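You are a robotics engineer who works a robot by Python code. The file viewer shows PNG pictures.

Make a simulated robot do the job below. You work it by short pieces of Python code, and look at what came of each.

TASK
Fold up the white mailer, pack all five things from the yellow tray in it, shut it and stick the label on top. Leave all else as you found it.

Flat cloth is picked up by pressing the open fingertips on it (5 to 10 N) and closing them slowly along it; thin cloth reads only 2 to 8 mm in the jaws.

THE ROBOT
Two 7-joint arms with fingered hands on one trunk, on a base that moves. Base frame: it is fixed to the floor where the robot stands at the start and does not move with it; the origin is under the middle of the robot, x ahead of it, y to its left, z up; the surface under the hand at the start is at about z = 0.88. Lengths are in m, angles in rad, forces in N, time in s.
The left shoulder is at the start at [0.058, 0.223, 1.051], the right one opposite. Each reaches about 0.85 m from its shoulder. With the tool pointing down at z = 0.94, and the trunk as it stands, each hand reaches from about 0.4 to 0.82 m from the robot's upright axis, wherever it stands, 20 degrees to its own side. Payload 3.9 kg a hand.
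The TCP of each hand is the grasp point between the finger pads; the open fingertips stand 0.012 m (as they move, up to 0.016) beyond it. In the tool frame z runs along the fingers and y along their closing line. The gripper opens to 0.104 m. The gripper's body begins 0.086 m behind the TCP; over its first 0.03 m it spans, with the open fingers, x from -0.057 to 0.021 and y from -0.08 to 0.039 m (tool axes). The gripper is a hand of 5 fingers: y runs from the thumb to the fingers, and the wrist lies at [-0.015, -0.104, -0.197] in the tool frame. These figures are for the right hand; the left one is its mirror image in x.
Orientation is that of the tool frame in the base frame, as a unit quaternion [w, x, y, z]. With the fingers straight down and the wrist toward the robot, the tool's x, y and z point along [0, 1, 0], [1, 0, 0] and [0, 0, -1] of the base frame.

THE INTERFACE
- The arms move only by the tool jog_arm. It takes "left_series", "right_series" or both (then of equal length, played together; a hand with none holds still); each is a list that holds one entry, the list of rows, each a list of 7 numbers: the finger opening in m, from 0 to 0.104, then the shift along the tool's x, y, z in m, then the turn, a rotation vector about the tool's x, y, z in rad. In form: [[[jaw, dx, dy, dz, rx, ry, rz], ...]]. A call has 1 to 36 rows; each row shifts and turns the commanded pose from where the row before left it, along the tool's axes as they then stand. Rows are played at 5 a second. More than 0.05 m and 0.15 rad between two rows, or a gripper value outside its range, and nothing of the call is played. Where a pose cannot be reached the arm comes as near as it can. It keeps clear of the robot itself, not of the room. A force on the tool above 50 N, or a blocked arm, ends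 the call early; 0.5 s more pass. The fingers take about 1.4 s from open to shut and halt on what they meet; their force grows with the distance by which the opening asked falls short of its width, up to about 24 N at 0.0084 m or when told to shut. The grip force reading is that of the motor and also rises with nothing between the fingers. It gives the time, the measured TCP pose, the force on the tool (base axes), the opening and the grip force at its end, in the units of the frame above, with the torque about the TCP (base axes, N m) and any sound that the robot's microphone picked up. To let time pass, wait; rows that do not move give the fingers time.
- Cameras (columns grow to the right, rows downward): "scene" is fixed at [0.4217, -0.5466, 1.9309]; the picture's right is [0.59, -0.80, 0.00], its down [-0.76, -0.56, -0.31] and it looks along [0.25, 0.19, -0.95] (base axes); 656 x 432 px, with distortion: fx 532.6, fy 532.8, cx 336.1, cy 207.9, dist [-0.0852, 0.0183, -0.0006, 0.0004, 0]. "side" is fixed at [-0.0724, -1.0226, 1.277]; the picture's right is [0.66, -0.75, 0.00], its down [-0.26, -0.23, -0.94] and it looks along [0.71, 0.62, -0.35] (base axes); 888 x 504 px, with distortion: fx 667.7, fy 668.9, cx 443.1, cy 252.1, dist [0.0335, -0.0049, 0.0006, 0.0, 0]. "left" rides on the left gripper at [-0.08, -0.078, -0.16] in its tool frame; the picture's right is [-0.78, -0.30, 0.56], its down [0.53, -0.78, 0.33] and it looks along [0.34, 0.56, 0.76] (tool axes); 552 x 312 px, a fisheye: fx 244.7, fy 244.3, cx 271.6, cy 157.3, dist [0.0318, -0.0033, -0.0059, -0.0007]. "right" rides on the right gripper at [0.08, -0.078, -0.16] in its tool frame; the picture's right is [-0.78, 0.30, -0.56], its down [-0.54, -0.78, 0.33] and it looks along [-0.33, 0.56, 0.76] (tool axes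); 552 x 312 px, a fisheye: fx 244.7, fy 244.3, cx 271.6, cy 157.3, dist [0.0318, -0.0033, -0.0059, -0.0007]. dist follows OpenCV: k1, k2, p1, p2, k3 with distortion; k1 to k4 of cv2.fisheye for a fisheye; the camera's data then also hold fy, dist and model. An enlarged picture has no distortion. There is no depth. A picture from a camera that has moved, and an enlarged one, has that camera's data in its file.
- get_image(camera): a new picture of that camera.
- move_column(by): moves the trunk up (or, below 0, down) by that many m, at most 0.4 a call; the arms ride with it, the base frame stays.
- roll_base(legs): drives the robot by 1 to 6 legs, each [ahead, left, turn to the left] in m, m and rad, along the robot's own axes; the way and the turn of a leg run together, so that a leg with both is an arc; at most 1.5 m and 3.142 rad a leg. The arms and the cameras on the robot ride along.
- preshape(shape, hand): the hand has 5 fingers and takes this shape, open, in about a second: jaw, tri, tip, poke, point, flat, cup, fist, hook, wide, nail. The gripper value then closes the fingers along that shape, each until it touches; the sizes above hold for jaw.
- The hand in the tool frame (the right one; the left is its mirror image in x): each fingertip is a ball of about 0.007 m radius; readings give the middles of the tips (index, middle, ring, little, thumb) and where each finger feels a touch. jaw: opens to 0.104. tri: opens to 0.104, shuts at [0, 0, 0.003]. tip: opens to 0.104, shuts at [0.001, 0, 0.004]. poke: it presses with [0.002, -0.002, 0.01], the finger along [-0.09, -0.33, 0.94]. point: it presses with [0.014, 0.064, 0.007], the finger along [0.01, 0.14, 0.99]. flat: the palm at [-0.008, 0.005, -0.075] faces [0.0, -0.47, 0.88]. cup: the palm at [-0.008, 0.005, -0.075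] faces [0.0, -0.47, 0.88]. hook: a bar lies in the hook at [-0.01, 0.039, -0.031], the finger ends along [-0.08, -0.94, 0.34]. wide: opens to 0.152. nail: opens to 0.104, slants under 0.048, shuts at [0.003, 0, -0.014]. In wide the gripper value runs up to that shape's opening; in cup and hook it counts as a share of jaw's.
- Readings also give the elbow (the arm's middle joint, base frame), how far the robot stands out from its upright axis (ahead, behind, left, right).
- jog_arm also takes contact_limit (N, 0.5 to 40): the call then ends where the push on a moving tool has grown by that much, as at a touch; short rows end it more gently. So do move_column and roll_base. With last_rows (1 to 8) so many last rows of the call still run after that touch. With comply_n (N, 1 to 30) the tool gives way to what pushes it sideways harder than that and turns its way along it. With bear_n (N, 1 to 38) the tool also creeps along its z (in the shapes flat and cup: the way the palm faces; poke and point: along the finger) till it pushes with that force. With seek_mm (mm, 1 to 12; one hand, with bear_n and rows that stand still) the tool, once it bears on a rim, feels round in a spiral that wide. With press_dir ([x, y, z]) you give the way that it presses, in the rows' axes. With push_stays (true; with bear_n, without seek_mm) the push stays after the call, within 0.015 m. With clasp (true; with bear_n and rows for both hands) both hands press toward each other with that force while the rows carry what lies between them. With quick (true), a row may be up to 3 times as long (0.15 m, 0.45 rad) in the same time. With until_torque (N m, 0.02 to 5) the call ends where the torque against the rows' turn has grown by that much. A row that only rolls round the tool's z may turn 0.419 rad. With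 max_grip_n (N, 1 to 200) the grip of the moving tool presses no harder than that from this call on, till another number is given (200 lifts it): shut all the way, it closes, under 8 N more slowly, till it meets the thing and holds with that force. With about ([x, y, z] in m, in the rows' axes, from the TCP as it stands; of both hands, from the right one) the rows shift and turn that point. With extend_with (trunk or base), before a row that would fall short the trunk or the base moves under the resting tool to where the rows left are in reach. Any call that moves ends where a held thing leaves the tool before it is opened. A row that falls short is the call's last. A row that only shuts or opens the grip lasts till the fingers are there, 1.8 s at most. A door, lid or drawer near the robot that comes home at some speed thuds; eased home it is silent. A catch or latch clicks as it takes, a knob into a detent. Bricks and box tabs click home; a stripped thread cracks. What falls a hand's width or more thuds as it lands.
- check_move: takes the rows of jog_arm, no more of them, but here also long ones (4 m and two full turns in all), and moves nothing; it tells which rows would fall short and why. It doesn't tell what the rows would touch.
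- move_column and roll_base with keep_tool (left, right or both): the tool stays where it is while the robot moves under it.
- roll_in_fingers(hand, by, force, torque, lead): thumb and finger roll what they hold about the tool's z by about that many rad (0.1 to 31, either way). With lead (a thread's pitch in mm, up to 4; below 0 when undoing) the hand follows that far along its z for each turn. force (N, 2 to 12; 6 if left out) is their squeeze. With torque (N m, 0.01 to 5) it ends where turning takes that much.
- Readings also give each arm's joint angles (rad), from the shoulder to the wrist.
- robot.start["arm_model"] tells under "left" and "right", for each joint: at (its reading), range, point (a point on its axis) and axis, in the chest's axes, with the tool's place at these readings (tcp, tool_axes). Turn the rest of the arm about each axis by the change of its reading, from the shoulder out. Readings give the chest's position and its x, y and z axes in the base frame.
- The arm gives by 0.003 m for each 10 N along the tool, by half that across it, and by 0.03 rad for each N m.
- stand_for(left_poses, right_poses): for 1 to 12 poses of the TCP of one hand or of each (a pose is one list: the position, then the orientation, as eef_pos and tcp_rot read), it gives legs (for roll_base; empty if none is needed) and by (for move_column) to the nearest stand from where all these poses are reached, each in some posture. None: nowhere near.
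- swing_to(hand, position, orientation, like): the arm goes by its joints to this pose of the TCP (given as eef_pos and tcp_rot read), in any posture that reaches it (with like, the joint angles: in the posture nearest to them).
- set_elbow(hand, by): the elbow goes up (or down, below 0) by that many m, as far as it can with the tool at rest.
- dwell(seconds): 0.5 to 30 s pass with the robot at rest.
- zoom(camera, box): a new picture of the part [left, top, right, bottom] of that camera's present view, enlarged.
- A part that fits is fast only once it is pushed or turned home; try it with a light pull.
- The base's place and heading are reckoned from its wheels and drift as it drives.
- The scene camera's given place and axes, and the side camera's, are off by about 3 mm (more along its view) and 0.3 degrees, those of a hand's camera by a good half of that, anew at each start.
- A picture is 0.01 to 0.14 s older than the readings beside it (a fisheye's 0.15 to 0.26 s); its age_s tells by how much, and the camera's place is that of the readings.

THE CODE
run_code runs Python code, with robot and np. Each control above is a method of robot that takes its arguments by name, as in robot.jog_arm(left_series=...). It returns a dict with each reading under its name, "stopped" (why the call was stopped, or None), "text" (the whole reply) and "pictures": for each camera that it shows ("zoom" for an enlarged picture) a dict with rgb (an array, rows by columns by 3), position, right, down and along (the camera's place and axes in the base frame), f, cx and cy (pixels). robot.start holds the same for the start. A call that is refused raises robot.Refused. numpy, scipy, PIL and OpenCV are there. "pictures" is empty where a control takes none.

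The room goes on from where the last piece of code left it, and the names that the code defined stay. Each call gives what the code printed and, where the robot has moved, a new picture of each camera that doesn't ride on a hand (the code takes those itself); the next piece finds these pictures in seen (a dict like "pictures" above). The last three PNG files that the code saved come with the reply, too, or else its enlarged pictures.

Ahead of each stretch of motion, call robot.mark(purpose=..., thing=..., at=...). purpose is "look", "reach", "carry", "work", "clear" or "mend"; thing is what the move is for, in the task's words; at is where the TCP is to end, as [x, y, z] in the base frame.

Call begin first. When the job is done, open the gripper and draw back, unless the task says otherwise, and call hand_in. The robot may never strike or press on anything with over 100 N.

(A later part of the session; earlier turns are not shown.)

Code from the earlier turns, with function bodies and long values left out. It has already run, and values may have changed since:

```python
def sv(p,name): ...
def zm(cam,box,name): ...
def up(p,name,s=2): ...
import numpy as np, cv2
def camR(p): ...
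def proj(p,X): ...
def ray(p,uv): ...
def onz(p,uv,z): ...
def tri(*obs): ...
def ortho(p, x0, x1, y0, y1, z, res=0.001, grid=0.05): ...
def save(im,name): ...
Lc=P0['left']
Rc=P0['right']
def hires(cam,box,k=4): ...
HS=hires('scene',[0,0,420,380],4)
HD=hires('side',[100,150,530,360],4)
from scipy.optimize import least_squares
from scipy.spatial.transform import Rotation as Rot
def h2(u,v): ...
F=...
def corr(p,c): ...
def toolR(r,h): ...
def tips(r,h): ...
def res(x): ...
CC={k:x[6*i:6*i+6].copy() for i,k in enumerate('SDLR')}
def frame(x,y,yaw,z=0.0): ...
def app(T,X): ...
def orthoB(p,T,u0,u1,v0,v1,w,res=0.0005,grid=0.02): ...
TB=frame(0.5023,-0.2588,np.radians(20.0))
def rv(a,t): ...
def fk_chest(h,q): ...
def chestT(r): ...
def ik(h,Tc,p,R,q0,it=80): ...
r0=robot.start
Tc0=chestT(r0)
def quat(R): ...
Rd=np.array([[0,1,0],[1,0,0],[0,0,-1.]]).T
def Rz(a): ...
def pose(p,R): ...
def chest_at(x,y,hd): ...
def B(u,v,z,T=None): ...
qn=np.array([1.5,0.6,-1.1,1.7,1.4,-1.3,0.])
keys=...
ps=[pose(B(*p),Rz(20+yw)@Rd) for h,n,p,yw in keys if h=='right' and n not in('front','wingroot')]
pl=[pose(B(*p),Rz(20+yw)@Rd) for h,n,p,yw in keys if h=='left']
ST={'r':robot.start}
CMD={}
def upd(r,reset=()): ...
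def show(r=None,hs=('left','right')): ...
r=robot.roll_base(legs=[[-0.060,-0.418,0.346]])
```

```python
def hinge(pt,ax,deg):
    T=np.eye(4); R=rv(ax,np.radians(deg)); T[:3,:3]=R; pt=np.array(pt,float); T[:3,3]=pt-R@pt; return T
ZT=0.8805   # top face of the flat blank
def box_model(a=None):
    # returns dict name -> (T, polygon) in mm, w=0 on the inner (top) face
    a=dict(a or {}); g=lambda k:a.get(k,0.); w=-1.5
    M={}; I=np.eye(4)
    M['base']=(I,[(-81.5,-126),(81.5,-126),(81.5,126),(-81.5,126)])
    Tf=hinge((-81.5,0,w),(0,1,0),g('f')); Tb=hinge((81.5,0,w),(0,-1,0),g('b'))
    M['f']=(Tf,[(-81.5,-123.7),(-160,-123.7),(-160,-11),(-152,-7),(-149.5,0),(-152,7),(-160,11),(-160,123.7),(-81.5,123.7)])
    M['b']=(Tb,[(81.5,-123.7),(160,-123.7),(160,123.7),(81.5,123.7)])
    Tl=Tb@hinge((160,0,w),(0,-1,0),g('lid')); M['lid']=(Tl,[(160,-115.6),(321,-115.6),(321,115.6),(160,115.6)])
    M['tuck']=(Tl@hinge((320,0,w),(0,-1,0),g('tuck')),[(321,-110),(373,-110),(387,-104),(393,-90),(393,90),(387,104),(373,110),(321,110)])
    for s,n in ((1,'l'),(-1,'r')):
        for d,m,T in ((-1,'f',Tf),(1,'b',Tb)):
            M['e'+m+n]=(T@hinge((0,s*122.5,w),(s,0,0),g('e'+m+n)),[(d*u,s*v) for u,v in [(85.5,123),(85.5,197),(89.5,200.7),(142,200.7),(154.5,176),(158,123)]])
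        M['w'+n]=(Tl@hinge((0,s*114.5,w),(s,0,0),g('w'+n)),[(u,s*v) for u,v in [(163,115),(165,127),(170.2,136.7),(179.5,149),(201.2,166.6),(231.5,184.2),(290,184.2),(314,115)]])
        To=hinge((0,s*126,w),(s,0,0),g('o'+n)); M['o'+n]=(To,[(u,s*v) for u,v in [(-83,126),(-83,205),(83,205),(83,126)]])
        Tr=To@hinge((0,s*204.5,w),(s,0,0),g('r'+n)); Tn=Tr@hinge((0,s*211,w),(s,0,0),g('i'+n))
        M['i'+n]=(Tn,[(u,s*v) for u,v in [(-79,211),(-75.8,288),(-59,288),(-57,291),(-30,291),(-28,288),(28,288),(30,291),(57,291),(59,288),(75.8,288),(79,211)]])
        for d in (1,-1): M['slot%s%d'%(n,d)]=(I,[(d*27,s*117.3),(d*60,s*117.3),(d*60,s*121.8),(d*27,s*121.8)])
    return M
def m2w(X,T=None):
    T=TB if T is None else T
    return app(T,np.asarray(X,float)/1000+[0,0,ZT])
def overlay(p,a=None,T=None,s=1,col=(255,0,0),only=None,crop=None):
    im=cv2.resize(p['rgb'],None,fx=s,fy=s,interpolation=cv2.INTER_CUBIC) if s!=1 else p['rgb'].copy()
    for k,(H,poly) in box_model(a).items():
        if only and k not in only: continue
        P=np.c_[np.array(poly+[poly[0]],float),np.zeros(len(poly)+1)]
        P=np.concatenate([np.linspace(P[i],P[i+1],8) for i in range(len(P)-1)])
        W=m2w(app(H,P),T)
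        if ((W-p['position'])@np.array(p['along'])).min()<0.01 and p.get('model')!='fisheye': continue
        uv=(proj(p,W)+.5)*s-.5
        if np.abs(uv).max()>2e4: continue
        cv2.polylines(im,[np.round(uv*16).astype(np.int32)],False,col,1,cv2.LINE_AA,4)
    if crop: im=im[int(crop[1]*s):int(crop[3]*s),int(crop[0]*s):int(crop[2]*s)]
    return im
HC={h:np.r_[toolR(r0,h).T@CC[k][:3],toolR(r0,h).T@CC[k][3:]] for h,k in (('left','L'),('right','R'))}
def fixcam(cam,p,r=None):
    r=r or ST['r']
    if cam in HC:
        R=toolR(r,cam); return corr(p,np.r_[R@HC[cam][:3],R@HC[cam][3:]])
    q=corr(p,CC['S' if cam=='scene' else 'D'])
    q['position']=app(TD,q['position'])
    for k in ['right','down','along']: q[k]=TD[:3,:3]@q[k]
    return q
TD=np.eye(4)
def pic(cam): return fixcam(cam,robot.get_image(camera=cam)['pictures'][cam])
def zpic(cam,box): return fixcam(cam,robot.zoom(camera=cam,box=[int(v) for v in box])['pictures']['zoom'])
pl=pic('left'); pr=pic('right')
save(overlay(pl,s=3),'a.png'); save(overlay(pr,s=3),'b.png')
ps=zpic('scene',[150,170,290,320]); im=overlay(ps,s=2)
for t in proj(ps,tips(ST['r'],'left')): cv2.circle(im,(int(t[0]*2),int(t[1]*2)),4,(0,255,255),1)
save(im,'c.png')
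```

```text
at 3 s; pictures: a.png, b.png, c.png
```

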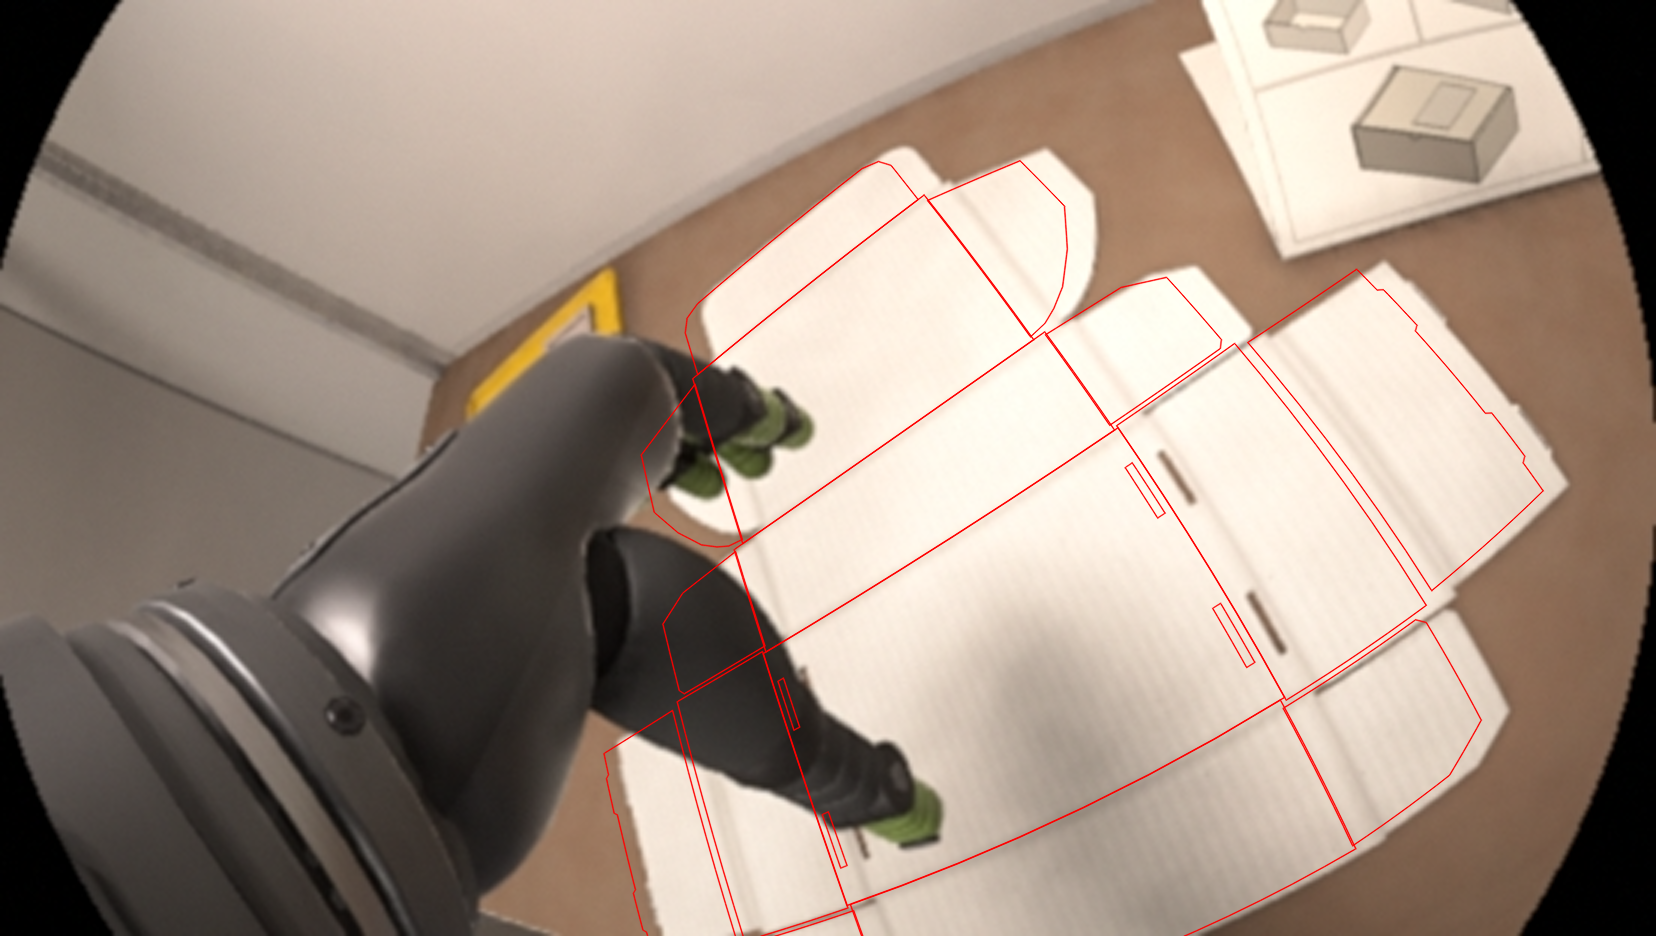

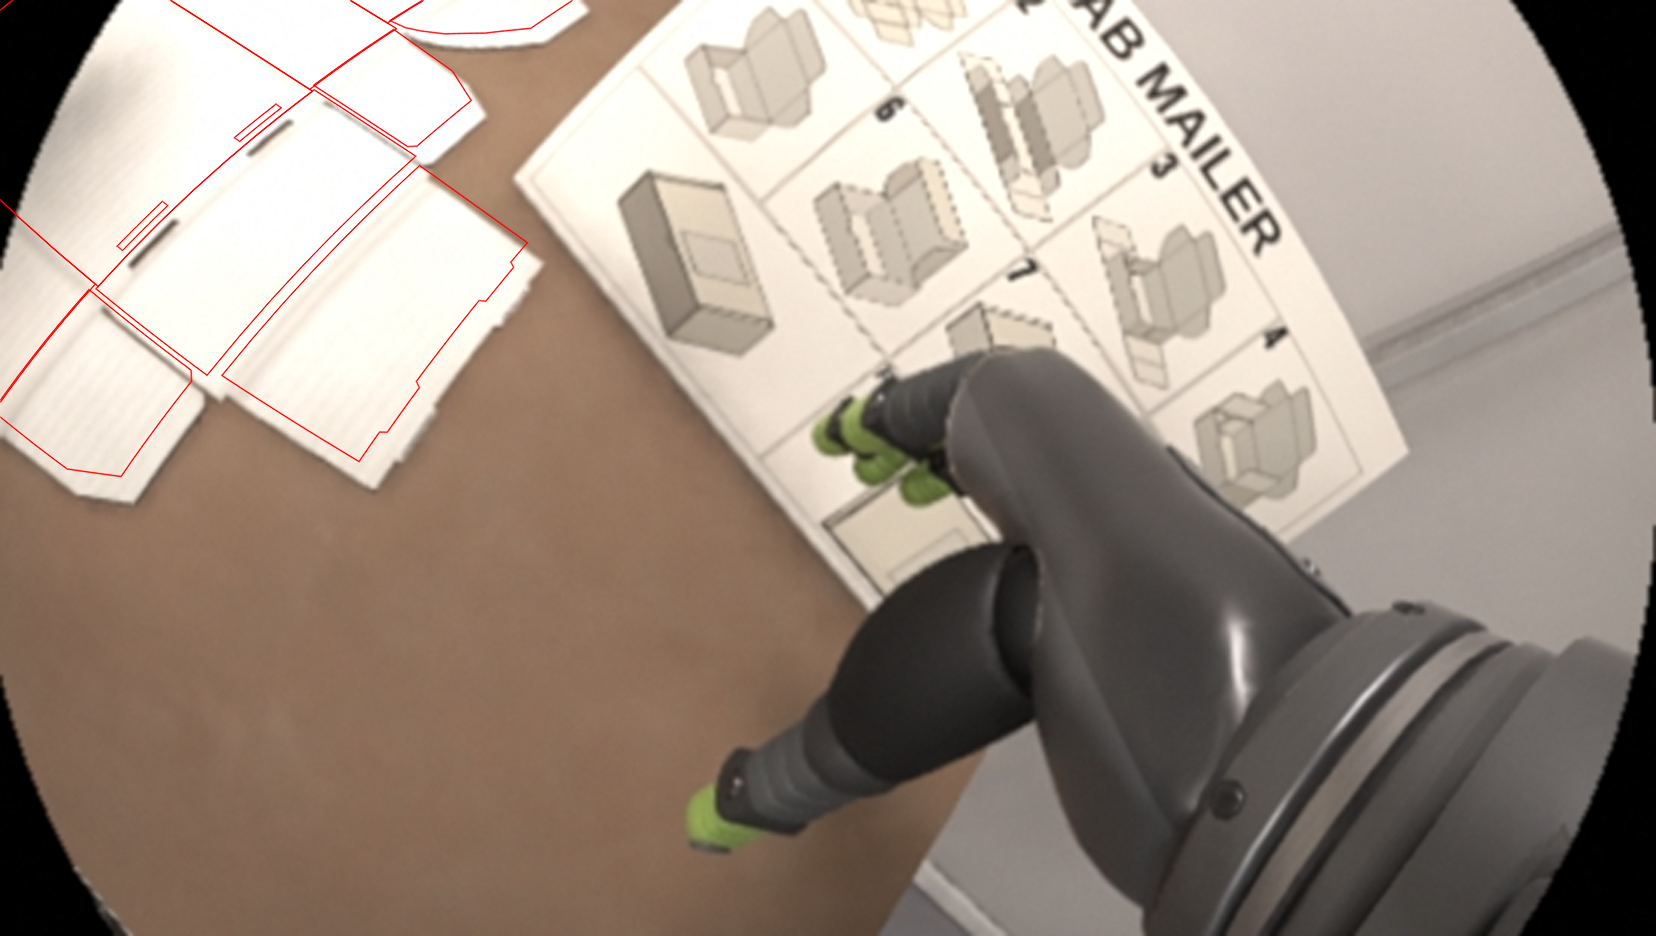

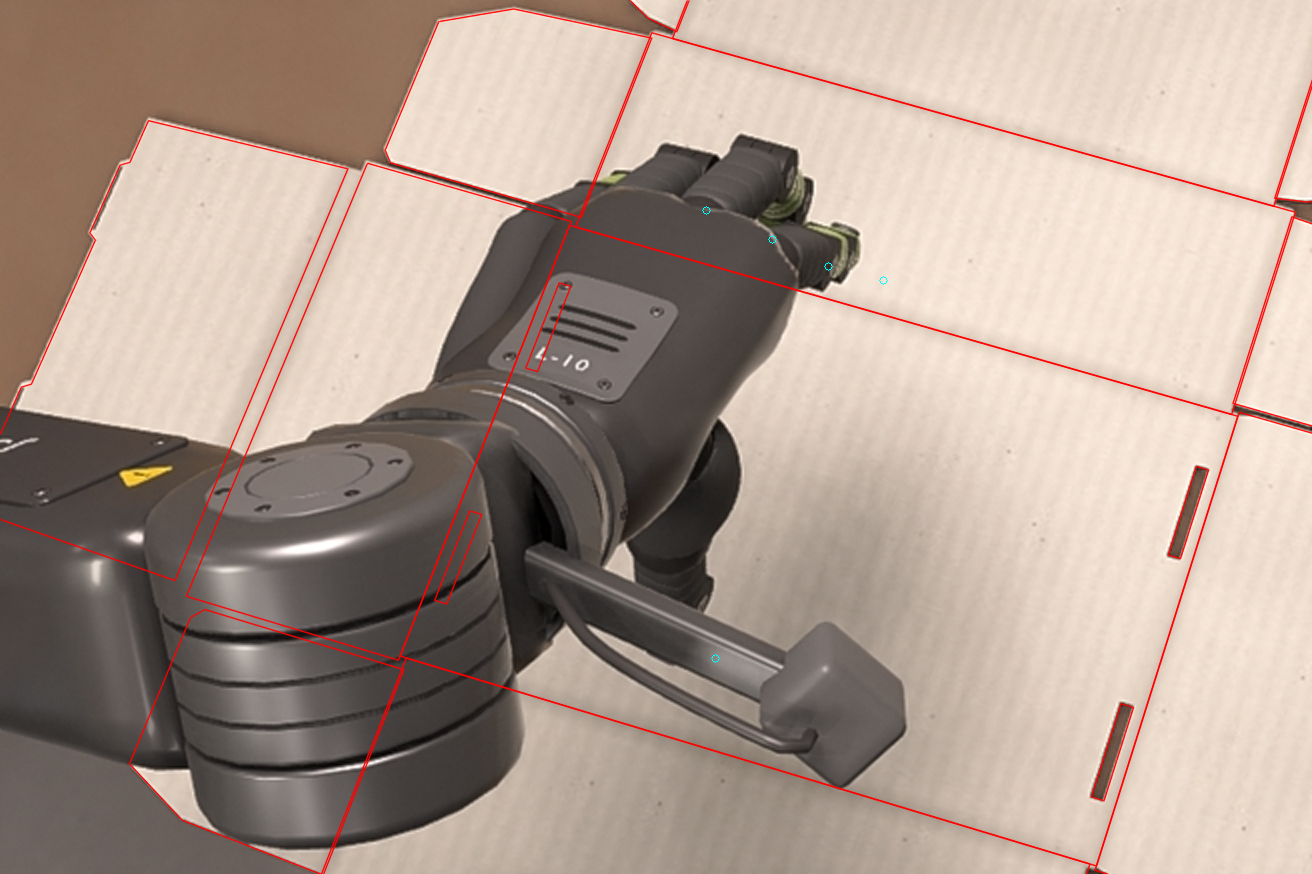

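```python
def h3(u,v): return ((u+.5)/3-.5,(v+.5)/3-.5)
MP={'lbf':(60,119.5),'lbn':(27,119.5),'lff':(-27,119.5),'lfn':(-60,119.5),'rbf':(60,-119.5),'rbn':(27,-119.5),'rff':(-27,-119.5),'rfn':(-60,-119.5),'lif':(75.8,288),'lin':(-75.8,288),'rif':(75.8,-288),'rin':(-75.8,-288),'rw':(290,-184.2),'lw':(290,184.2),'rbe':(142,-200.7),'lfe':(-142,200.7),'rfe':(-142,-200.7)}
L2={'rbf':(1161,453),'rbn':(1193,502),'rff':(1251,594),'rfn':(1283,653),'rif':(1384,261),'rin':(1569,485),'rw':(1047,148),'rbe':(1198,266),'rfe':(1509,710),'lfn':(866,857),'lif':(617,739)}
R2={'rbf':(291,121),'rbn':(249,154),'rff':(176,221),'rfn':(131,266),'rif':(543,263),'rin':(375,490),'rbe':(487,117),'rfe':(134,503)}
r1=ST['r']; rawL=robot.get_image(camera='left')['pictures']['left']; rawR=robot.get_image(camera='right')['pictures']['right']
def hcorr(p,r,h,c): R=toolR(r,h); return corr(p,np.r_[R@c[:3],R@c[3:]])
def res(x):
    cS,cD,cL,cR=x[:24].reshape(4,6); z=x[24]; T0=frame(*x[25:28]); T1=frame(*x[28:31]); sc=x[31]
    C=dict(S=corr(HS,cS),D=corr(HD,cD),L=hcorr(Lc,r0,'left',cL),R=hcorr(Rc,r0,'right',cR)); r=[]
    W=lambda T,n: app(T,[MP[n][0]/1000*sc,MP[n][1]/1000*sc,z])
    for n in F:
        for c,uv in F[n].items(): r+=list((proj(C[c],W(T0,n))-uv)/(1.5 if c in 'SD' else 0.6))
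    for O,p,h,c in ((L2,rawL,'left',cL),(R2,rawR,'right',cR)):
        q=hcorr(p,r1,h,c)
        for n,uv in O.items(): r+=list((proj(q,W(T1,n))-h3(*uv))/0.6)
    for i,k in enumerate('SDLR'):
        s=1 if k in 'SD' else 0.55
        r+=list(x[6*i:6*i+3]/(0.003*s))+list(x[6*i+3:6*i+6]/(0.004*s))
    return np.array(r)
sol=least_squares(res,np.r_[np.zeros(24),0.88,0.5023,-0.2588,0.349,0.5023,-0.2588,0.349,1]); x=sol.x
print(np.round(x[:24].reshape(4,6),4),np.round(x[24:],4),np.sqrt(np.mean(sol.fun**2)),np.sqrt(np.diag(np.linalg.inv(sol.jac.T@sol.jac)))[24:])
CC['S'],CC['D'],HC['left'],HC['right']=x[:24].reshape(4,6).copy()
TB0=frame(*x[25:28]); TB=frame(*x[28:31]); TD=TB@np.linalg.inv(TB0); ZT=x[24]
print(np.degrees(x[27]),np.degrees(x[30]))
```

```text
[[ 0.0003  0.0034 -0.0028  0.0041 -0.0002  0.0006]
 [-0.0006 -0.0037 -0.0022 -0.0007  0.0005 -0.003 ]
 [ 0.0005 -0.0002  0.0009  0.0005 -0.0012 -0.0004]
 [-0.0004  0.0003 -0.0024 -0.0013  0.      0.0006]] [ 0.8807  0.5021 -0.2592  0.3481  0.5058 -0.2747  0.333   0.9991] 0.6923803745506727 [0.00163685 0.00125895 0.00120815 0.00152318 0.00126825 0.00160897
 0.0020389  0.00276654]
19.94364924605402 19.082163714685937
at 3 s; pictures: none, as the robot has not moved
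```

```python
robot.mark(purpose='reach',thing='white mailer',at=[0.49,-0.23,0.89])
r=robot.preshape(shape='nail',hand='left'); upd(r)
r=robot.preshape(shape='nail',hand='right'); upd(r); show()
print(r['left_fingertips'],r['right_fingertips'])
sv(zpic('side',[220,20,400,180]),'a.png'); up(pic('right'),'b.png')
```

```text
t 5.1 stopped None
left uvz [ -14.1  -14.1 1086.2] F [0.6 0.8 0.3] w 0.0978 gf 0.0 nail q [ 2.    0.15 -1.12  1.57  1.16 -1.93  1.26] cmd-meas [-0.2 -1.   0.2] 0.2
    idx [  44.4  -14.2 1084. ] mid [ -18.    -5.2 1133. ] thumb [ -73.7  -14.4 1084. ] {}
right uvz [ -90.8 -416.7 1039.7] F [-0.7  0.1 -0.1] w 0.1034 gf 0.0 nail q [ 0.47  1.78  0.18  1.94  1.7  -1.34  0.41] cmd-meas [-1.8  0.5 -1.2] 0.2
    idx [ -32.6 -415.5 1036.5] mid [ -94.4 -425.8 1084. ] thumb [-150.3 -416.9 1038. ] {}
[[-0.0002, 0.0585, 0.0021], [0.0091, -0.004, -0.0468], [0.0245, -0.0071, -0.0549], [0.0364, -0.0079, -0.0606], [-0.0001, -0.0596, 0.0023]] [[0.0012, 0.0582, 0.003], [-0.0091, -0.0037, -0.0443], [-0.0249, -0.0071, -0.0532], [-0.0363, -0.0098, -0.0564], [-0.0003, -0.0595, 0.0019]]
at 6 s; pictures: scene, side, a.png, b.png
```

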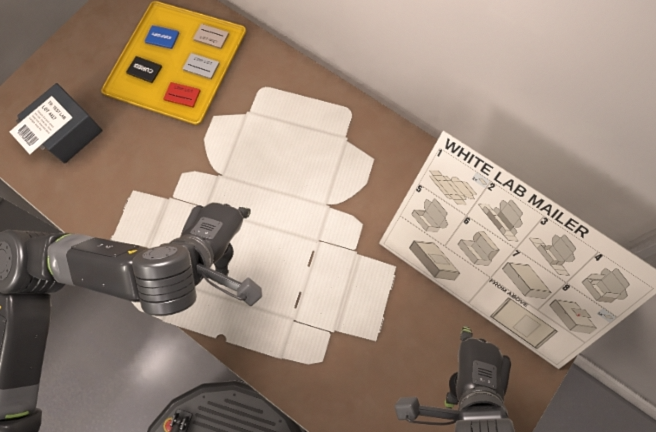

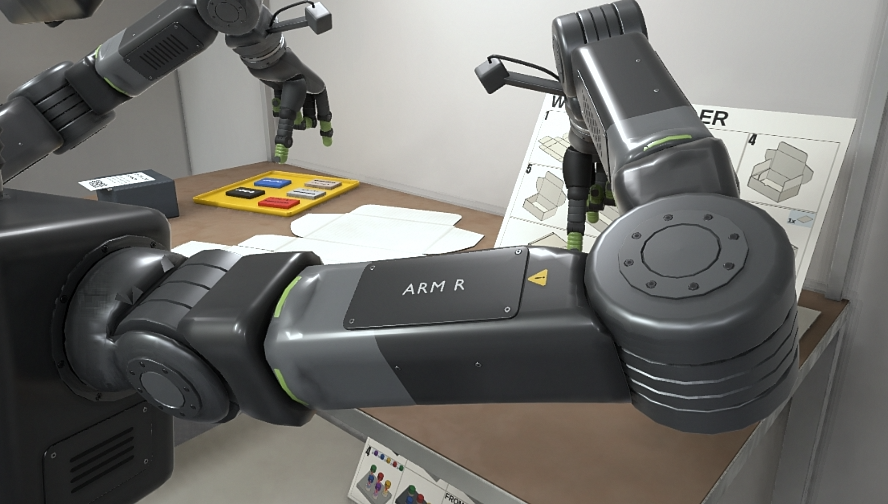

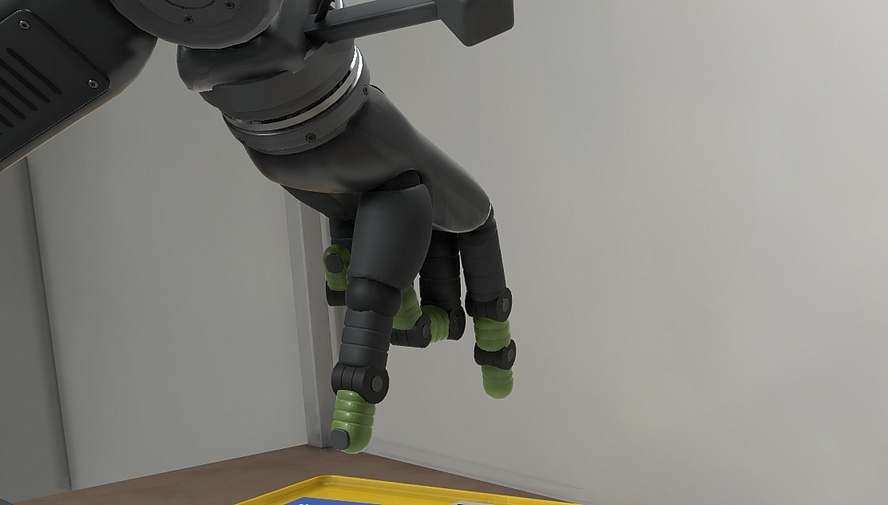

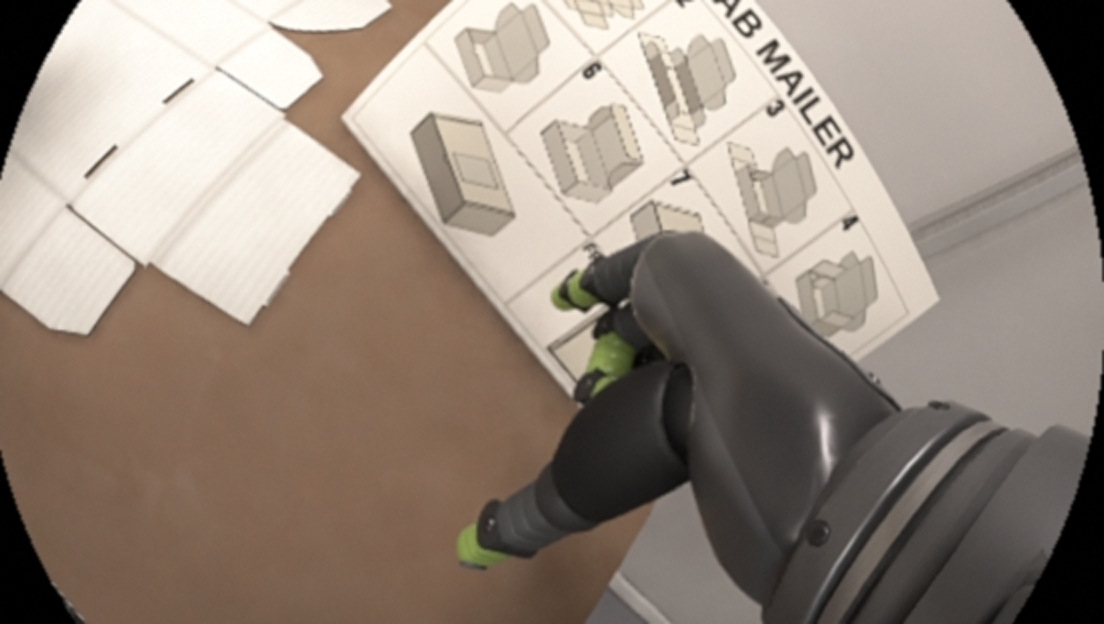

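```python
from scipy.interpolate import PchipInterpolator
from scipy.spatial.transform import Slerp
def P(u,v,w): return m2w([u,v,w])          # box mm -> base frame (w over the blank's top face)
def O(yaw=0,pitch=0,roll=0):
    # yaw about z (box frame); pitch>0: fingers swing toward tool +y (wrist lower, behind); roll about the tool's y
    return TB[:3,:3]@Rz(yaw)@Rd@rv([1,0,0],-np.radians(pitch))@rv([0,1,0],np.radians(roll))
def dense(h,wps,step=0.035,astep=0.12,n=None,start=None):
    st=start or CMD[h]; W=[list(st)]
    for w in wps:
        W.append([W[-1][0] if w[0] is None else np.array(w[0],float),W[-1][1] if w[1] is None else w[1],W[-1][2] if (len(w)<3 or w[2] is None) else w[2],w[3] if len(w)>3 else step])
    s=[0]
    for a,b in zip(W[:-1],W[1:]):
        s.append(s[-1]+max(np.linalg.norm(b[0]-a[0])/b[3],Rot.from_matrix(b[1]@a[1].T).magnitude()/astep,abs(b[2]-a[2])/0.02,0.05))
    s=np.array(s); N=n or max(1,int(np.ceil(s[-1]-1e-6)))
    fp=PchipInterpolator(s,np.array([w[0] for w in W])); fr=Slerp(s,Rot.from_matrix(np.array([w[1] for w in W])))
    while True:
        t=np.linspace(0,s[-1],N+1); ps=fp(t); Rs=fr(t)
        if np.linalg.norm(np.diff(ps,axis=0),axis=1).max()<0.049 and (Rs[1:]*Rs[:-1].inv()).magnitude().max()<0.148: break
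        N+=1
    js=np.interp(t,s,[w[2] for w in W])
    return [[ps[i],Rs[i].as_matrix(),float(js[i])] for i in range(1,N+1)]
def rows_of(start,seq):
    p,R=start[0],start[1]; out=[]
    for q,Q,j in seq:
        out.append([float(np.clip(j,0,0.152))]+[float(v) for v in R.T@(q-p)]+[float(v) for v in Rot.from_matrix(R.T@Q).as_rotvec()]); p,R=q,Q
    return out
def plan(left=None,right=None,**k):
    d={h:w for h,w in (('left',left),('right',right)) if w}
    seq={h:dense(h,w,**k) for h,w in d.items()}
    while len(set(len(s) for s in seq.values()))>1:
        n=max(len(s) for s in seq.values()); kk=dict(k); kk['n']=n
        seq={h:dense(h,w,**kk) for h,w in d.items()}
    return seq
def check(seq):
    n=len(next(iter(seq.values()))); k=int(np.ceil(n/36))
    sub={h:(s[k-1::k] if n%k==0 else s[k-1::k]+[s[-1]])[:36] for h,s in seq.items()}
    r=robot.check_move(**{h+'_series':[rows_of(CMD[h],s)] for h,s in sub.items()}); print(n,'rows;',r['text']); return r
def play(seq,quiet=False,**k):
    n=len(next(iter(seq.values()))); parts=int(np.ceil(n/36)); cut=np.linspace(0,n,parts+1).round().astype(int)
    for a,b in zip(cut[:-1],cut[1:]):
        r=robot.jog_arm(**{h+'_series':[rows_of(CMD[h],s[a:b])] for h,s in seq.items()},**k); ST['r']=r
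        for h,s in seq.items(): CMD[h]=list(s[b-1])
        if r['stopped'] or 'bear_n' in k or 'comply_n' in k or 'contact_limit' in k and r['stopped']:
            upd(r,list(seq))
        if r['stopped']: break
    if not quiet: show(r,tuple(seq))
    return r
def mark(purpose,thing,at): robot.mark(purpose=purpose,thing=thing,at=[round(float(v),4) for v in at])
upd(ST['r'],['left','right'])
sL=plan(left=[(P(20,50,25),O(-60),0.052)]); check(sL)
Tc=chestT(ST['r'])
for yw in (0,15,30,45):
  for rl in (0,-15,15):
    q,e=ik('right',Tc,P(-145,-70,5),O(yw,-8,rl),qn,200); print(yw,rl,round(e,3),np.round(q,2))
print(O(0,30)[:,2],O(0,0,20)[:,2])
```

```text
9 rows; every row is in reach
left fingertips at the last pose, as now bent (base frame): [[0.551, -0.258, 0.905], [0.51, -0.211, 0.954], [0.518, -0.197, 0.962], [0.525, -0.188, 0.968], [0.462, -0.181, 0.904]]
0 0 0.0 [ 1.54  0.57 -1.19  2.38  1.12 -1.95  1.6 ]
0 -15 0.0 [ 1.8   0.44 -1.47  2.28  1.24 -1.97  1.64]
0 15 0.0 [ 1.43  0.76 -1.09  2.45  1.1  -1.7   1.63]
15 0 0.0 [ 1.54  0.65 -1.17  2.39  1.14 -1.78  1.32]
15 -15 0.0 [ 1.64  0.48 -1.31  2.35  1.11 -1.98  1.33]
15 15 0.0 [ 1.42  0.83 -1.07  2.4   1.2  -1.52  1.31]
30 0 0.0 [ 1.52  0.72 -1.16  2.37  1.2  -1.63  1.03]
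30 -15 0.0 [ 1.61  0.56 -1.27  2.39  1.09 -1.85  1.05]
30 15 0.0 [ 1.4   0.86 -1.06  2.33  1.33 -1.41  0.98]
45 0 0.0 [ 1.5   0.76 -1.13  2.33  1.29 -1.51  0.72]
45 -15 0.0 [ 1.58  0.64 -1.24  2.41  1.12 -1.68  0.77]
45 15 0.0 [ 1.39  0.85 -1.04  2.24  1.48 -1.36  0.64]
[ 0.47252536  0.16346186 -0.8660254 ] [-0.1118145   0.32322639 -0.93969262]
at 8 s; pictures: scene, side
```

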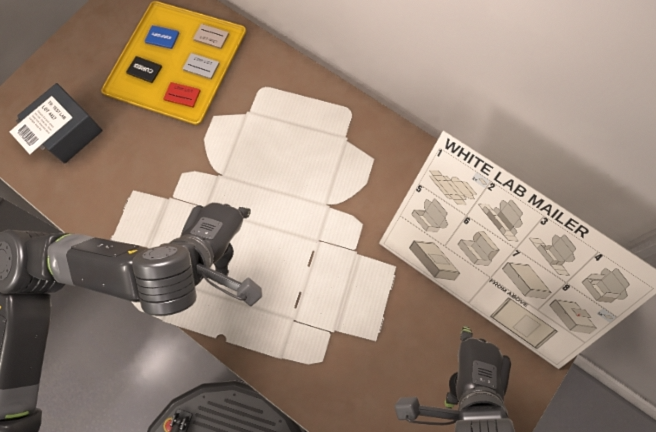

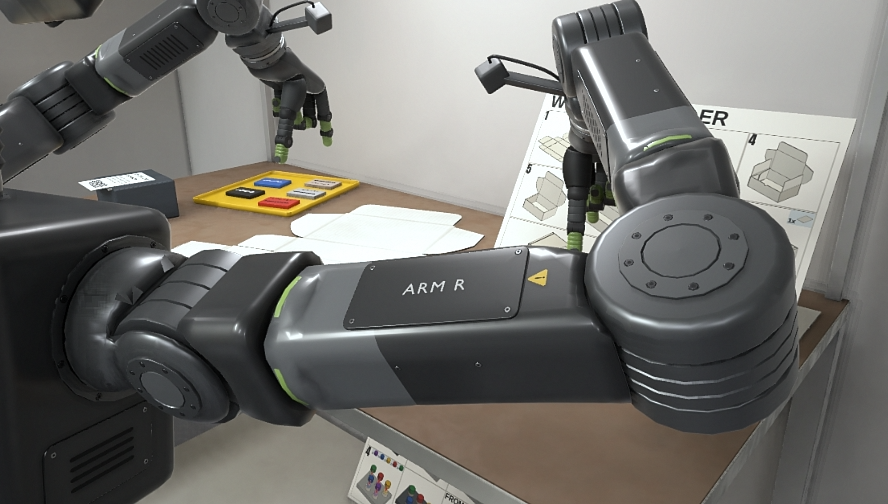

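```python
def still(h,n,jaw=None): 
    j=CMD[h][2] if jaw is None else jaw
    return {h:[[CMD[h][0],CMD[h][1],j]]*n}
def hold(h,N=12,n=7):
    return play(still(h,n),bear_n=N,push_stays=True)
mark('reach','white mailer',P(20,50,9))
play(plan(left=[(P(16,46,60),O(-52),0.056),(P(20,50,16),O(-60),0.052,0.02)]))
mark('work','white mailer',P(20,50,9))
hold('left')
mark('reach','white mailer front wall',P(-158,-80,50))
Rs=O(15,8,0)
q,e=ik('right',chestT(ST['r']),P(-158,-80,50),Rs,[1.5,0.75,-1.1,2.3,1.2,-1.6,1.2],200); print(q,e)
r=robot.swing_to(hand='right',position=list(P(-158,-80,50)),orientation=quat(Rs),like=[float(v) for v in q]); upd(r,['right']); show()
```

```text
t 11.1 stopped None
  | left joints allow a turn about the tool's z of: [1.92, -3.316]
left uvz [ 18.3  50.7 897.5] F [ 0.1 -0.4 -0.2] w 0.0524 gf 0.1 nail q [ 1.51  0.55 -1.12  1.69  1.39 -1.27  0.03] cmd-meas [ 1.7 -0.7 -0.8] 0.2
    idx [ 34.6  22.2 908.8] mid [ 24.   58.7 944.3] thumb [  1.1  79.9 910.3] {}
t 13.0 stopped None
  | left joints allow a turn about the tool's z of: [2.618, -3.316]
left uvz [ 19.6  49.7 878.7] F [ 0.5 -0.1 12.3] w 0.051 gf 0.0 nail q [ 1.47  0.55 -1.13  1.69  1.36 -1.23  0.02] cmd-meas [0. 0. 0.] 0.0
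    idx [ 36.   21.4 890.4] mid [ 25.1  57.9 925.5] thumb [  1.9  78.3 891.2] {'left_touch': [[-0.004, 0.0313, -0.0035], None, None, None, [0.0038, -0.0287, -0.0041]]}
[ 1.41981158  0.56532613 -0.91927955  2.48327     0.98360031 -1.97713
  1.25377777] 0.02979754886082405
Traceback (most recent call last):
  File "code17", line 14, in <module>
    r=robot.swing_to(hand='right',position=list(P(-158,-80,50)),orientation=quat(Rs),like=[float(v) for v in q]); upd(r,['right']); show()
Refused: it found no way there; nothing moved
at 13 s; pictures: scene, side
```

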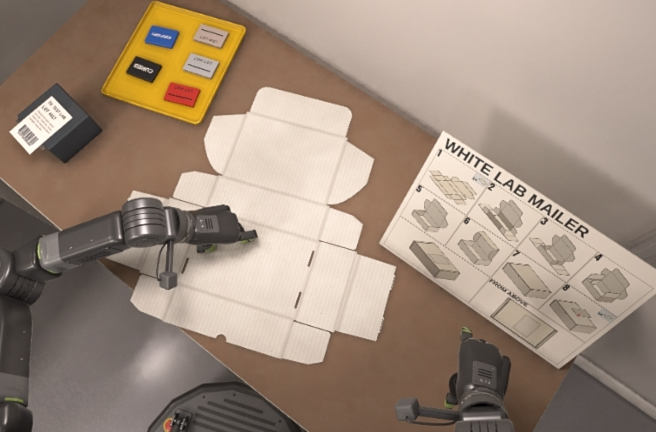

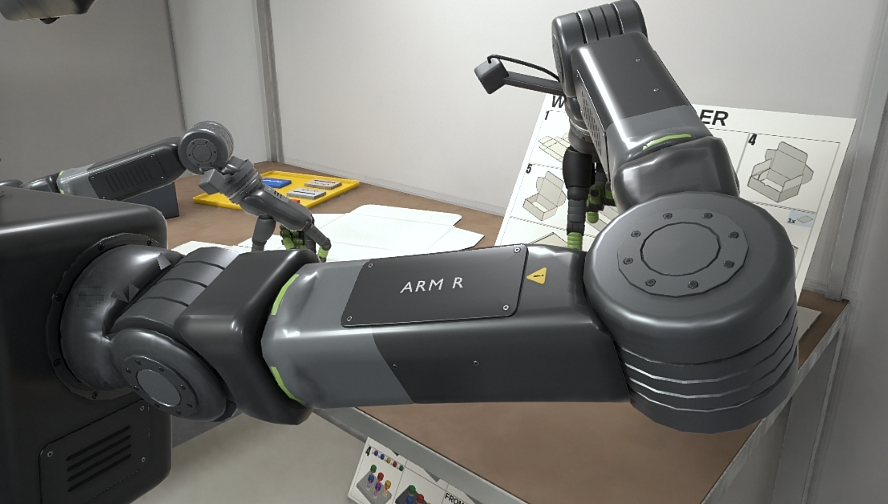

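```python
ZT=0.882
r=ST['r']; print(r['text'])
Tc=chestT(r)
for yw in (20,30,40,50):
  for pt,rl in ((6,0),(6,10),(0,0)):
    out=[]
    for pos in (P(-140,-60,0),P(-145,-60,40),P(-90,-60,75)):
        q,e=ik('right',Tc,pos,O(yw,pt,rl),[1.5,0.75,-1.1,2.3,1.2,-1.6,1.2],200); out.append((round(e,3),round(q[3],2),round(q[5],2)))
    print(yw,pt,rl,out)
p=zpic('left',[200,100,400,280]); save(cv2.resize(p['rgb'],None,fx=2,fy=2,interpolation=cv2.INTER_CUBIC),'a.png')
save(overlay(pic('left'),s=2),'b.png')
sv(zpic('side',[220,180,360,270]),'c.png')
```

```text
clock: 13.0
left_eef_pos: [0.5081, -0.2214, 0.8787]
left_tcp_rot: [0.003, 0.909, 0.418, 0.004]
left_contact_force: [0.5, 0.1, 12.3]
left_mean force: [-0.03, 0.2, 5.96]
left_still pressing with: 12
left_wrist_torque: [0.04, 0.03, 0.09]
left_gripper_width: 0.051
left_gripper_force: 0.0
left_shape: nail
left_fingertips: [[-0.0001, 0.0328, -0.0114], [0.0091, -0.004, -0.0468], [0.0245, -0.0071, -0.0549], [0.0358, -0.0075, -0.0625], [-0.0008, -0.0336, -0.0128]]
left_touch: [[-0.004, 0.0313, -0.0035], -, -, -, [0.0038, -0.0287, -0.0041]]
left_joint angles: [1.471, 0.548, -1.134, 1.693, 1.358, -1.232, 0.021]
left_elbow: [0.2097, 0.0379, 0.9869]
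right_eef_pos: [0.5529, -0.6983, 1.0387]
right_tcp_rot: [-0.001, 0.58, 0.814, -0.001]
right_contact_force: [0.3, 0.0, -0.3]
right_mean force: [0.19, -0.14, -0.06]
right_wrist_torque: [0.0, 0.02, 0.03]
right_gripper_width: 0.1038
right_gripper_force: 0.0
right_shape: nail
right_fingertips: [[0.0002, 0.0576, 0.0019], [-0.0095, -0.0033, -0.0466], [-0.0252, -0.0068, -0.0552], [-0.0354, -0.009, -0.0622], [0.001, -0.0599, 0.0021]]
right_joint angles: [0.463, 1.78, 0.169, 1.937, 1.693, -1.33, 0.407]
right_elbow: [0.2419, -0.9257, 1.1269]
left joints allow a turn about the tool's z of: [2.618, -3.316]
trunk travel left (down, up): [-0.175, 0.216]
robot x, y, heading: [0.0131, -0.4315, 0.333]
stands out: [0.601, 0.424, 0.453, 0.615]
chest position: [0.0299, -0.4269, 1.0598]
chest axes: [[0.932, 0.3234, -0.1637], [-0.3276, 0.9448, 0.0014], [0.1551, 0.0523, 0.9865]]
20 6 0 [(0.011, np.float64(2.48), np.float64(-1.8)), (0.01, np.float64(2.48), np.float64(-1.86)), (0.0, np.float64(2.32), np.float64(-1.66))]
20 6 10 [(0.011, np.float64(2.48), np.float64(-1.57)), (0.01, np.float64(2.48), np.float64(-1.65)), (0.0, np.float64(2.32), np.float64(-1.5))]
20 0 0 [(0.0, np.float64(2.46), np.float64(-1.68)), (0.0, np.float64(2.45), np.float64(-1.74)), (0.0, np.float64(2.24), np.float64(-1.69))]
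30 6 0 [(0.008, np.float64(2.48), np.float64(-1.59)), (0.007, np.float64(2.48), np.float64(-1.65)), (0.0, np.float64(2.3), np.float64(-1.53))]
30 6 10 [(0.0, np.float64(2.48), np.float64(-1.31)), (0.0, np.float64(2.48), np.float64(-1.38)), (0.0, np.float64(2.27), np.float64(-1.38))]
30 0 0 [(0.0, np.float64(2.44), np.float64(-1.55)), (0.0, np.float64(2.44), np.float64(-1.62)), (0.0, np.float64(2.22), np.float64(-1.59))]
40 6 0 [(0.0, np.float64(2.48), np.float64(-1.35)), (0.0, np.float64(2.48), np.float64(-1.42)), (0.0, np.float64(2.27), np.float64(-1.41))]
40 6 10 [(0.0, np.float64(2.42), np.float64(-1.19)), (0.0, np.float64(2.43), np.float64(-1.27)), (0.0, np.float64(2.21), np.float64(-1.3))]
40 0 0 [(0.0, np.float64(2.42), np.float64(-1.44)), (0.0, np.float64(2.41), np.float64(-1.5)), (0.0, np.float64(2.19), np.float64(-1.5))]
50 6 0 [(0.0, np.float64(2.43), np.float64(-1.23)), (0.0, np.float64(2.43), np.float64(-1.31)), (0.0, np.float64(2.21), np.float64(-1.33))]
50 6 10 [(0.0, np.float64(2.35), np.float64(-1.12)), (0.0, np.float64(2.36), np.float64(-1.2)), (0.0, np.float64(2.13), np.float64(-1.26))]
50 0 0 [(0.0, np.float64(2.38), np.float64(-1.34)), (0.0, np.float64(2.37), np.float64(-1.41)), (0.0, np.float64(2.15), np.float64(-1.43))]
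at 13 s; pictures: a.png, b.png, c.png
```

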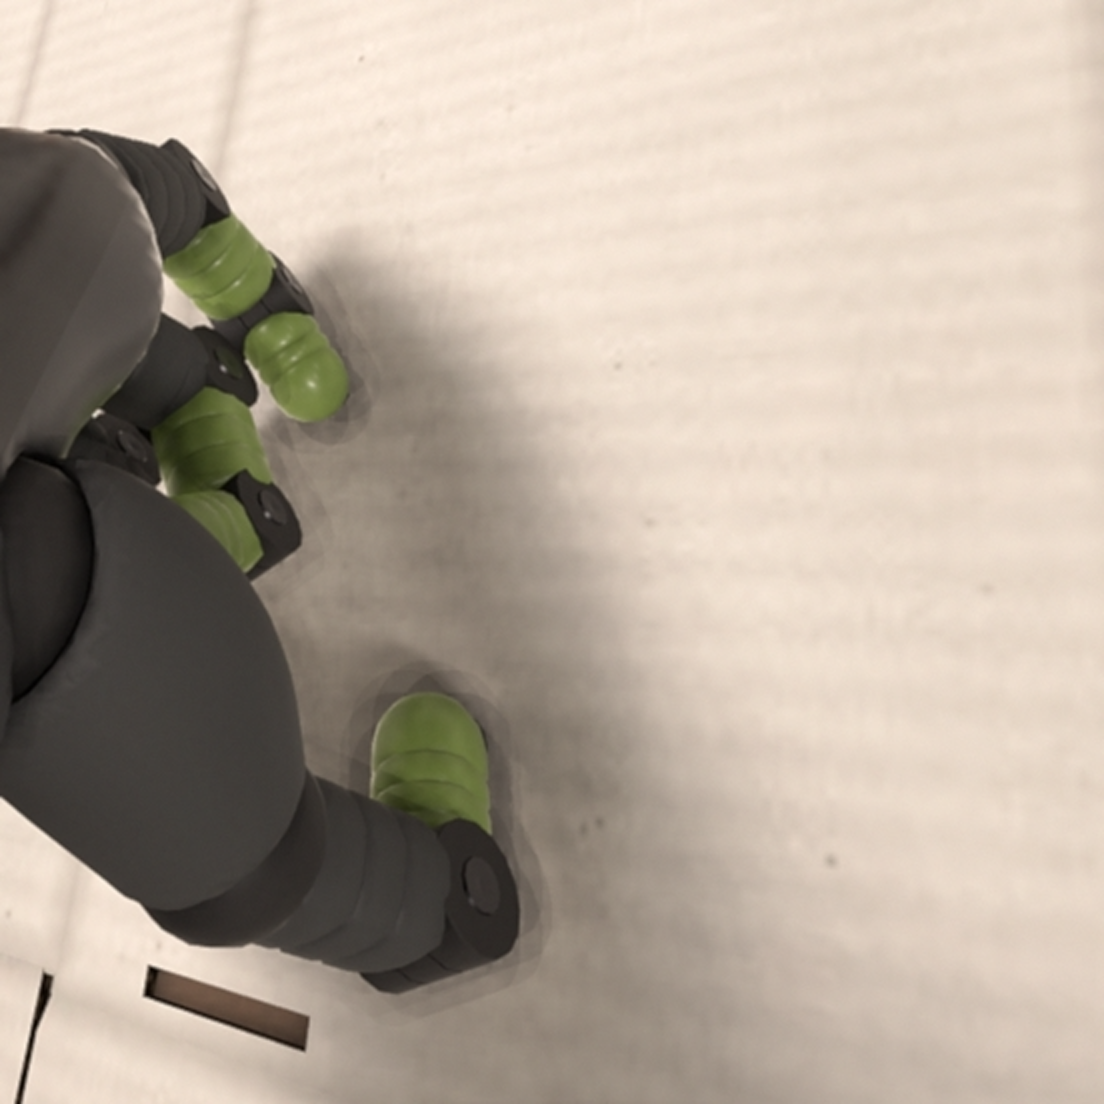

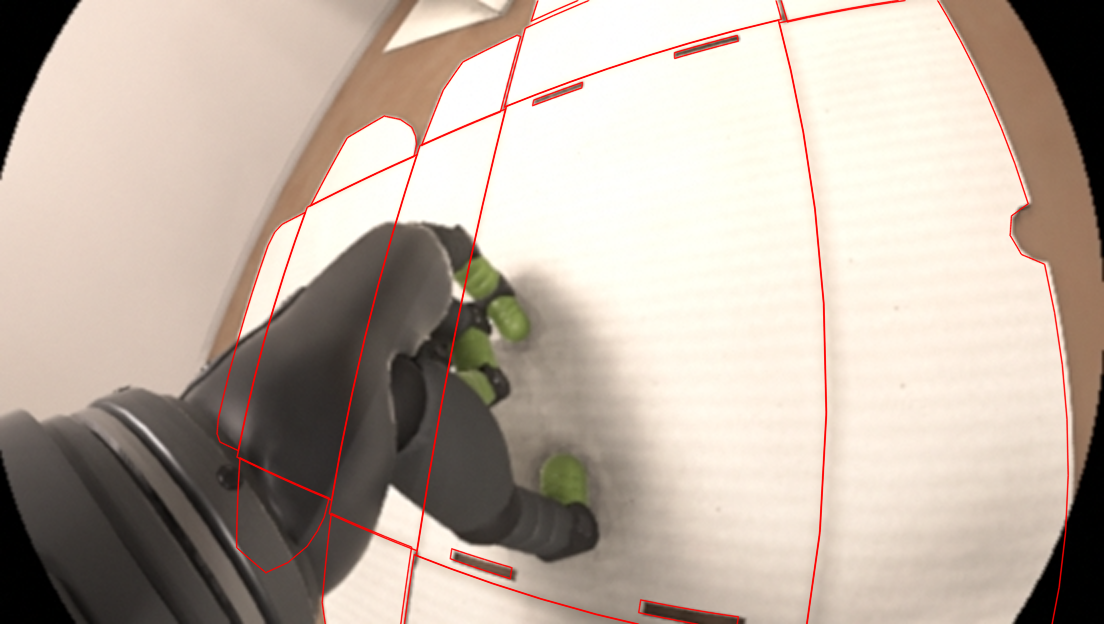

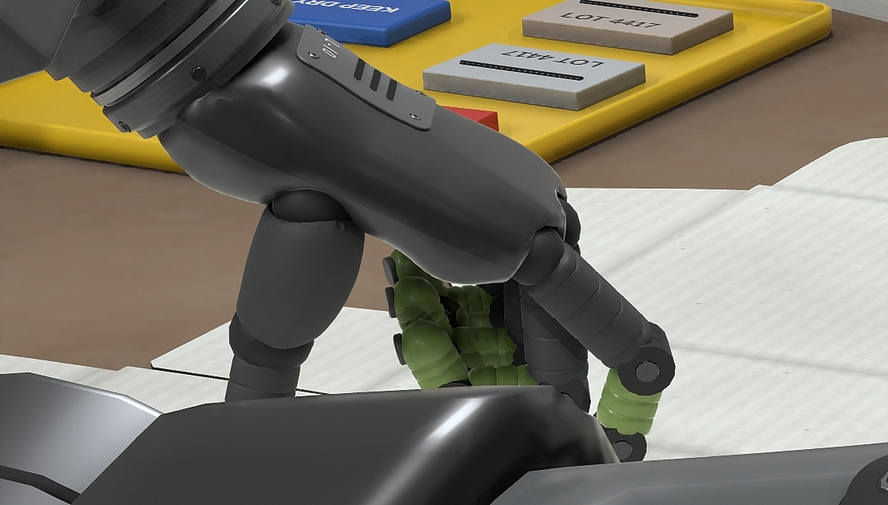

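```python
Rs=O(42,5,8)
tgt=P(-140,-80,62)
q,e=ik('right',chestT(ST['r']),tgt,Rs,[1.45,0.85,-1.1,2.3,1.3,-1.3,0.8],200); print(q,e)
mark('reach','white mailer front wall',tgt)
r=robot.swing_to(hand='right',position=[float(v) for v in tgt],orientation=quat(Rs),like=[float(v) for v in q]); upd(r,['right']); show()
```

```text
[ 1.5025233   0.96413282 -0.99818287  2.38683388  1.40135584 -1.27084575
  0.7180827 ] 0.00012741461774872686
t 16.3 stopped None
left uvz [ 19.7  49.8 879.1] F [-0.5 -1.1 11.5] w 0.051 gf 0.1 nail q [ 1.47  0.55 -1.13  1.7   1.36 -1.24  0.02] cmd-meas [-0.1 -0.2 -0.4] 0.2
    idx [ 36.   21.8 889.9] mid [ 25.1  58.1 925.9] thumb [  2.4  79.  891.3] {'left_touch': [[-0.0045, 0.0302, -0.0031], None, None, None, [0.0022, -0.0289, -0.0039]]}
right uvz [-139.7  -79.5  944.1] F [ 0.6 -0.6 -0.1] w 0.1038 gf 0.0 nail q [ 1.49  0.95 -0.96  2.39  1.4  -1.3   0.72] cmd-meas [0. 0. 0.] 0.0
    idx [-97.3 -40.5 947.2] mid [-134.4  -96.   988.5] thumb [-184.7 -118.4  937. ] {}
at 16 s; pictures: scene, side
```

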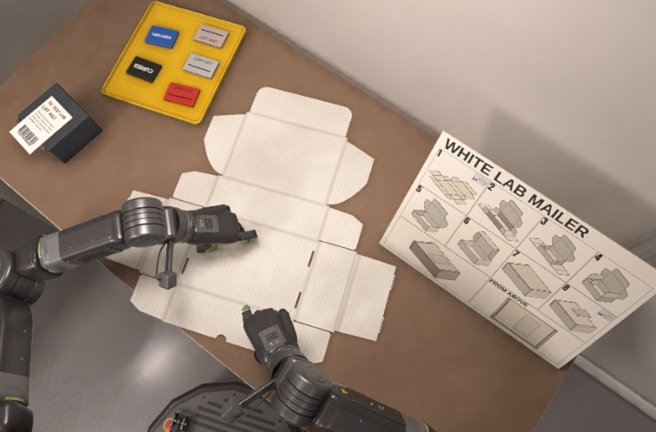

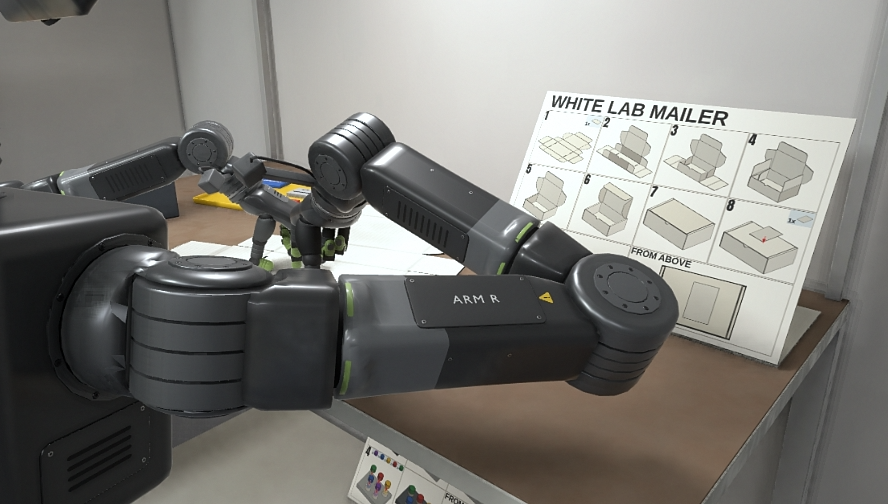

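```python
def at_tip(pt,R,off): return np.array(pt)-R@np.array(off)
TH=np.array([0.0008,-0.031,-0.013])
Rs=O(42,7,8)
mark('reach','white mailer front wall',at_tip(P(-172,-80,5.4),Rs,TH))
play(plan(right=[(at_tip(P(-174,-81,26),Rs,TH),Rs,0.046,0.02),(at_tip(P(-172,-80,10),Rs,TH),Rs,0.046,0.008)]))
def dn(h): return [float(v) for v in CMD[h][1].T@np.array([0,0,-1.])]
r=play(still('right',5),bear_n=3,press_dir=dn('right')); print(r['right_fingertips'])
def touches(r,h):
    Ti=np.linalg.inv(TB); out={}
    for n,t in zip(['idx','mid','ring','lit','th'],r.get(h+'_touch') or []):
        if t is not None:
            X=np.array(r[h+'_eef_pos'])+toolR(r,h)@np.array(t); out[n]=np.round((app(Ti,X)-[0,0,ZT])*1000,1).tolist()
    return out
print(touches(r,'right'))
def look(cam,pt,size,name,a=None,s=1):
    p0=pic(cam); uv=proj(p0,pt); H,W=p0['rgb'].shape[:2]
    b=[max(0,uv[0]-size),max(0,uv[1]-size*0.7),min(W,uv[0]+size),min(H,uv[1]+size*0.7)]
    p=zpic(cam,b); save(overlay(p,a,s=s) if a is not None else cv2.resize(p['rgb'],None,fx=s,fy=s,interpolation=cv2.INTER_CUBIC),name); return p
look('right',P(-165,-80,5),50,'a.png',s=1.5); look('left',P(-165,-80,5),50,'b.png',s=1.5)
```

```text
t 17.8 stopped None
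  | right joints allow a turn about the tool's z of: [0.175, -3.84]
right uvz [-149.7  -58.3  881.9] F [-0.1  0.1  0.2] w 0.0422 gf 0.1 nail q [ 1.32  0.94 -1.06  2.47  1.12 -1.2   0.79] cmd-meas [1.1 0.7 1. ] 0.3
    idx [-129.2  -40.5  898.3] mid [-146.   -76.6  928. ] thumb [-171.1  -79.3  892.2] {}
t 19.1 stopped None
  | right joints allow a turn about the tool's z of: [0.175, -3.84]
right uvz [-148.   -57.8  878.3] F [-0.  -0.1  1.1] w 0.0457 gf 0.1 nail q [ 1.3   0.94 -1.07  2.47  1.1  -1.19  0.79] cmd-meas [0. 0. 0.] 0.0
    idx [-126.5  -40.3  896.6] mid [-144.8  -75.9  923.4] thumb [-171.4  -80.   889.1] {'right_touch': [None, None, None, None, [-0.0031, -0.035, -0.0067]]}
[[0.0007, 0.0298, -0.0147], [-0.0089, -0.0039, -0.0477], [-0.0249, -0.0069, -0.0555], [-0.0372, -0.0071, -0.0622], [0.0013, -0.0306, -0.0148]]
{'th': [-171.7, -84.6, -2.0]}
at 19 s; pictures: scene, side, a.png, b.png
```

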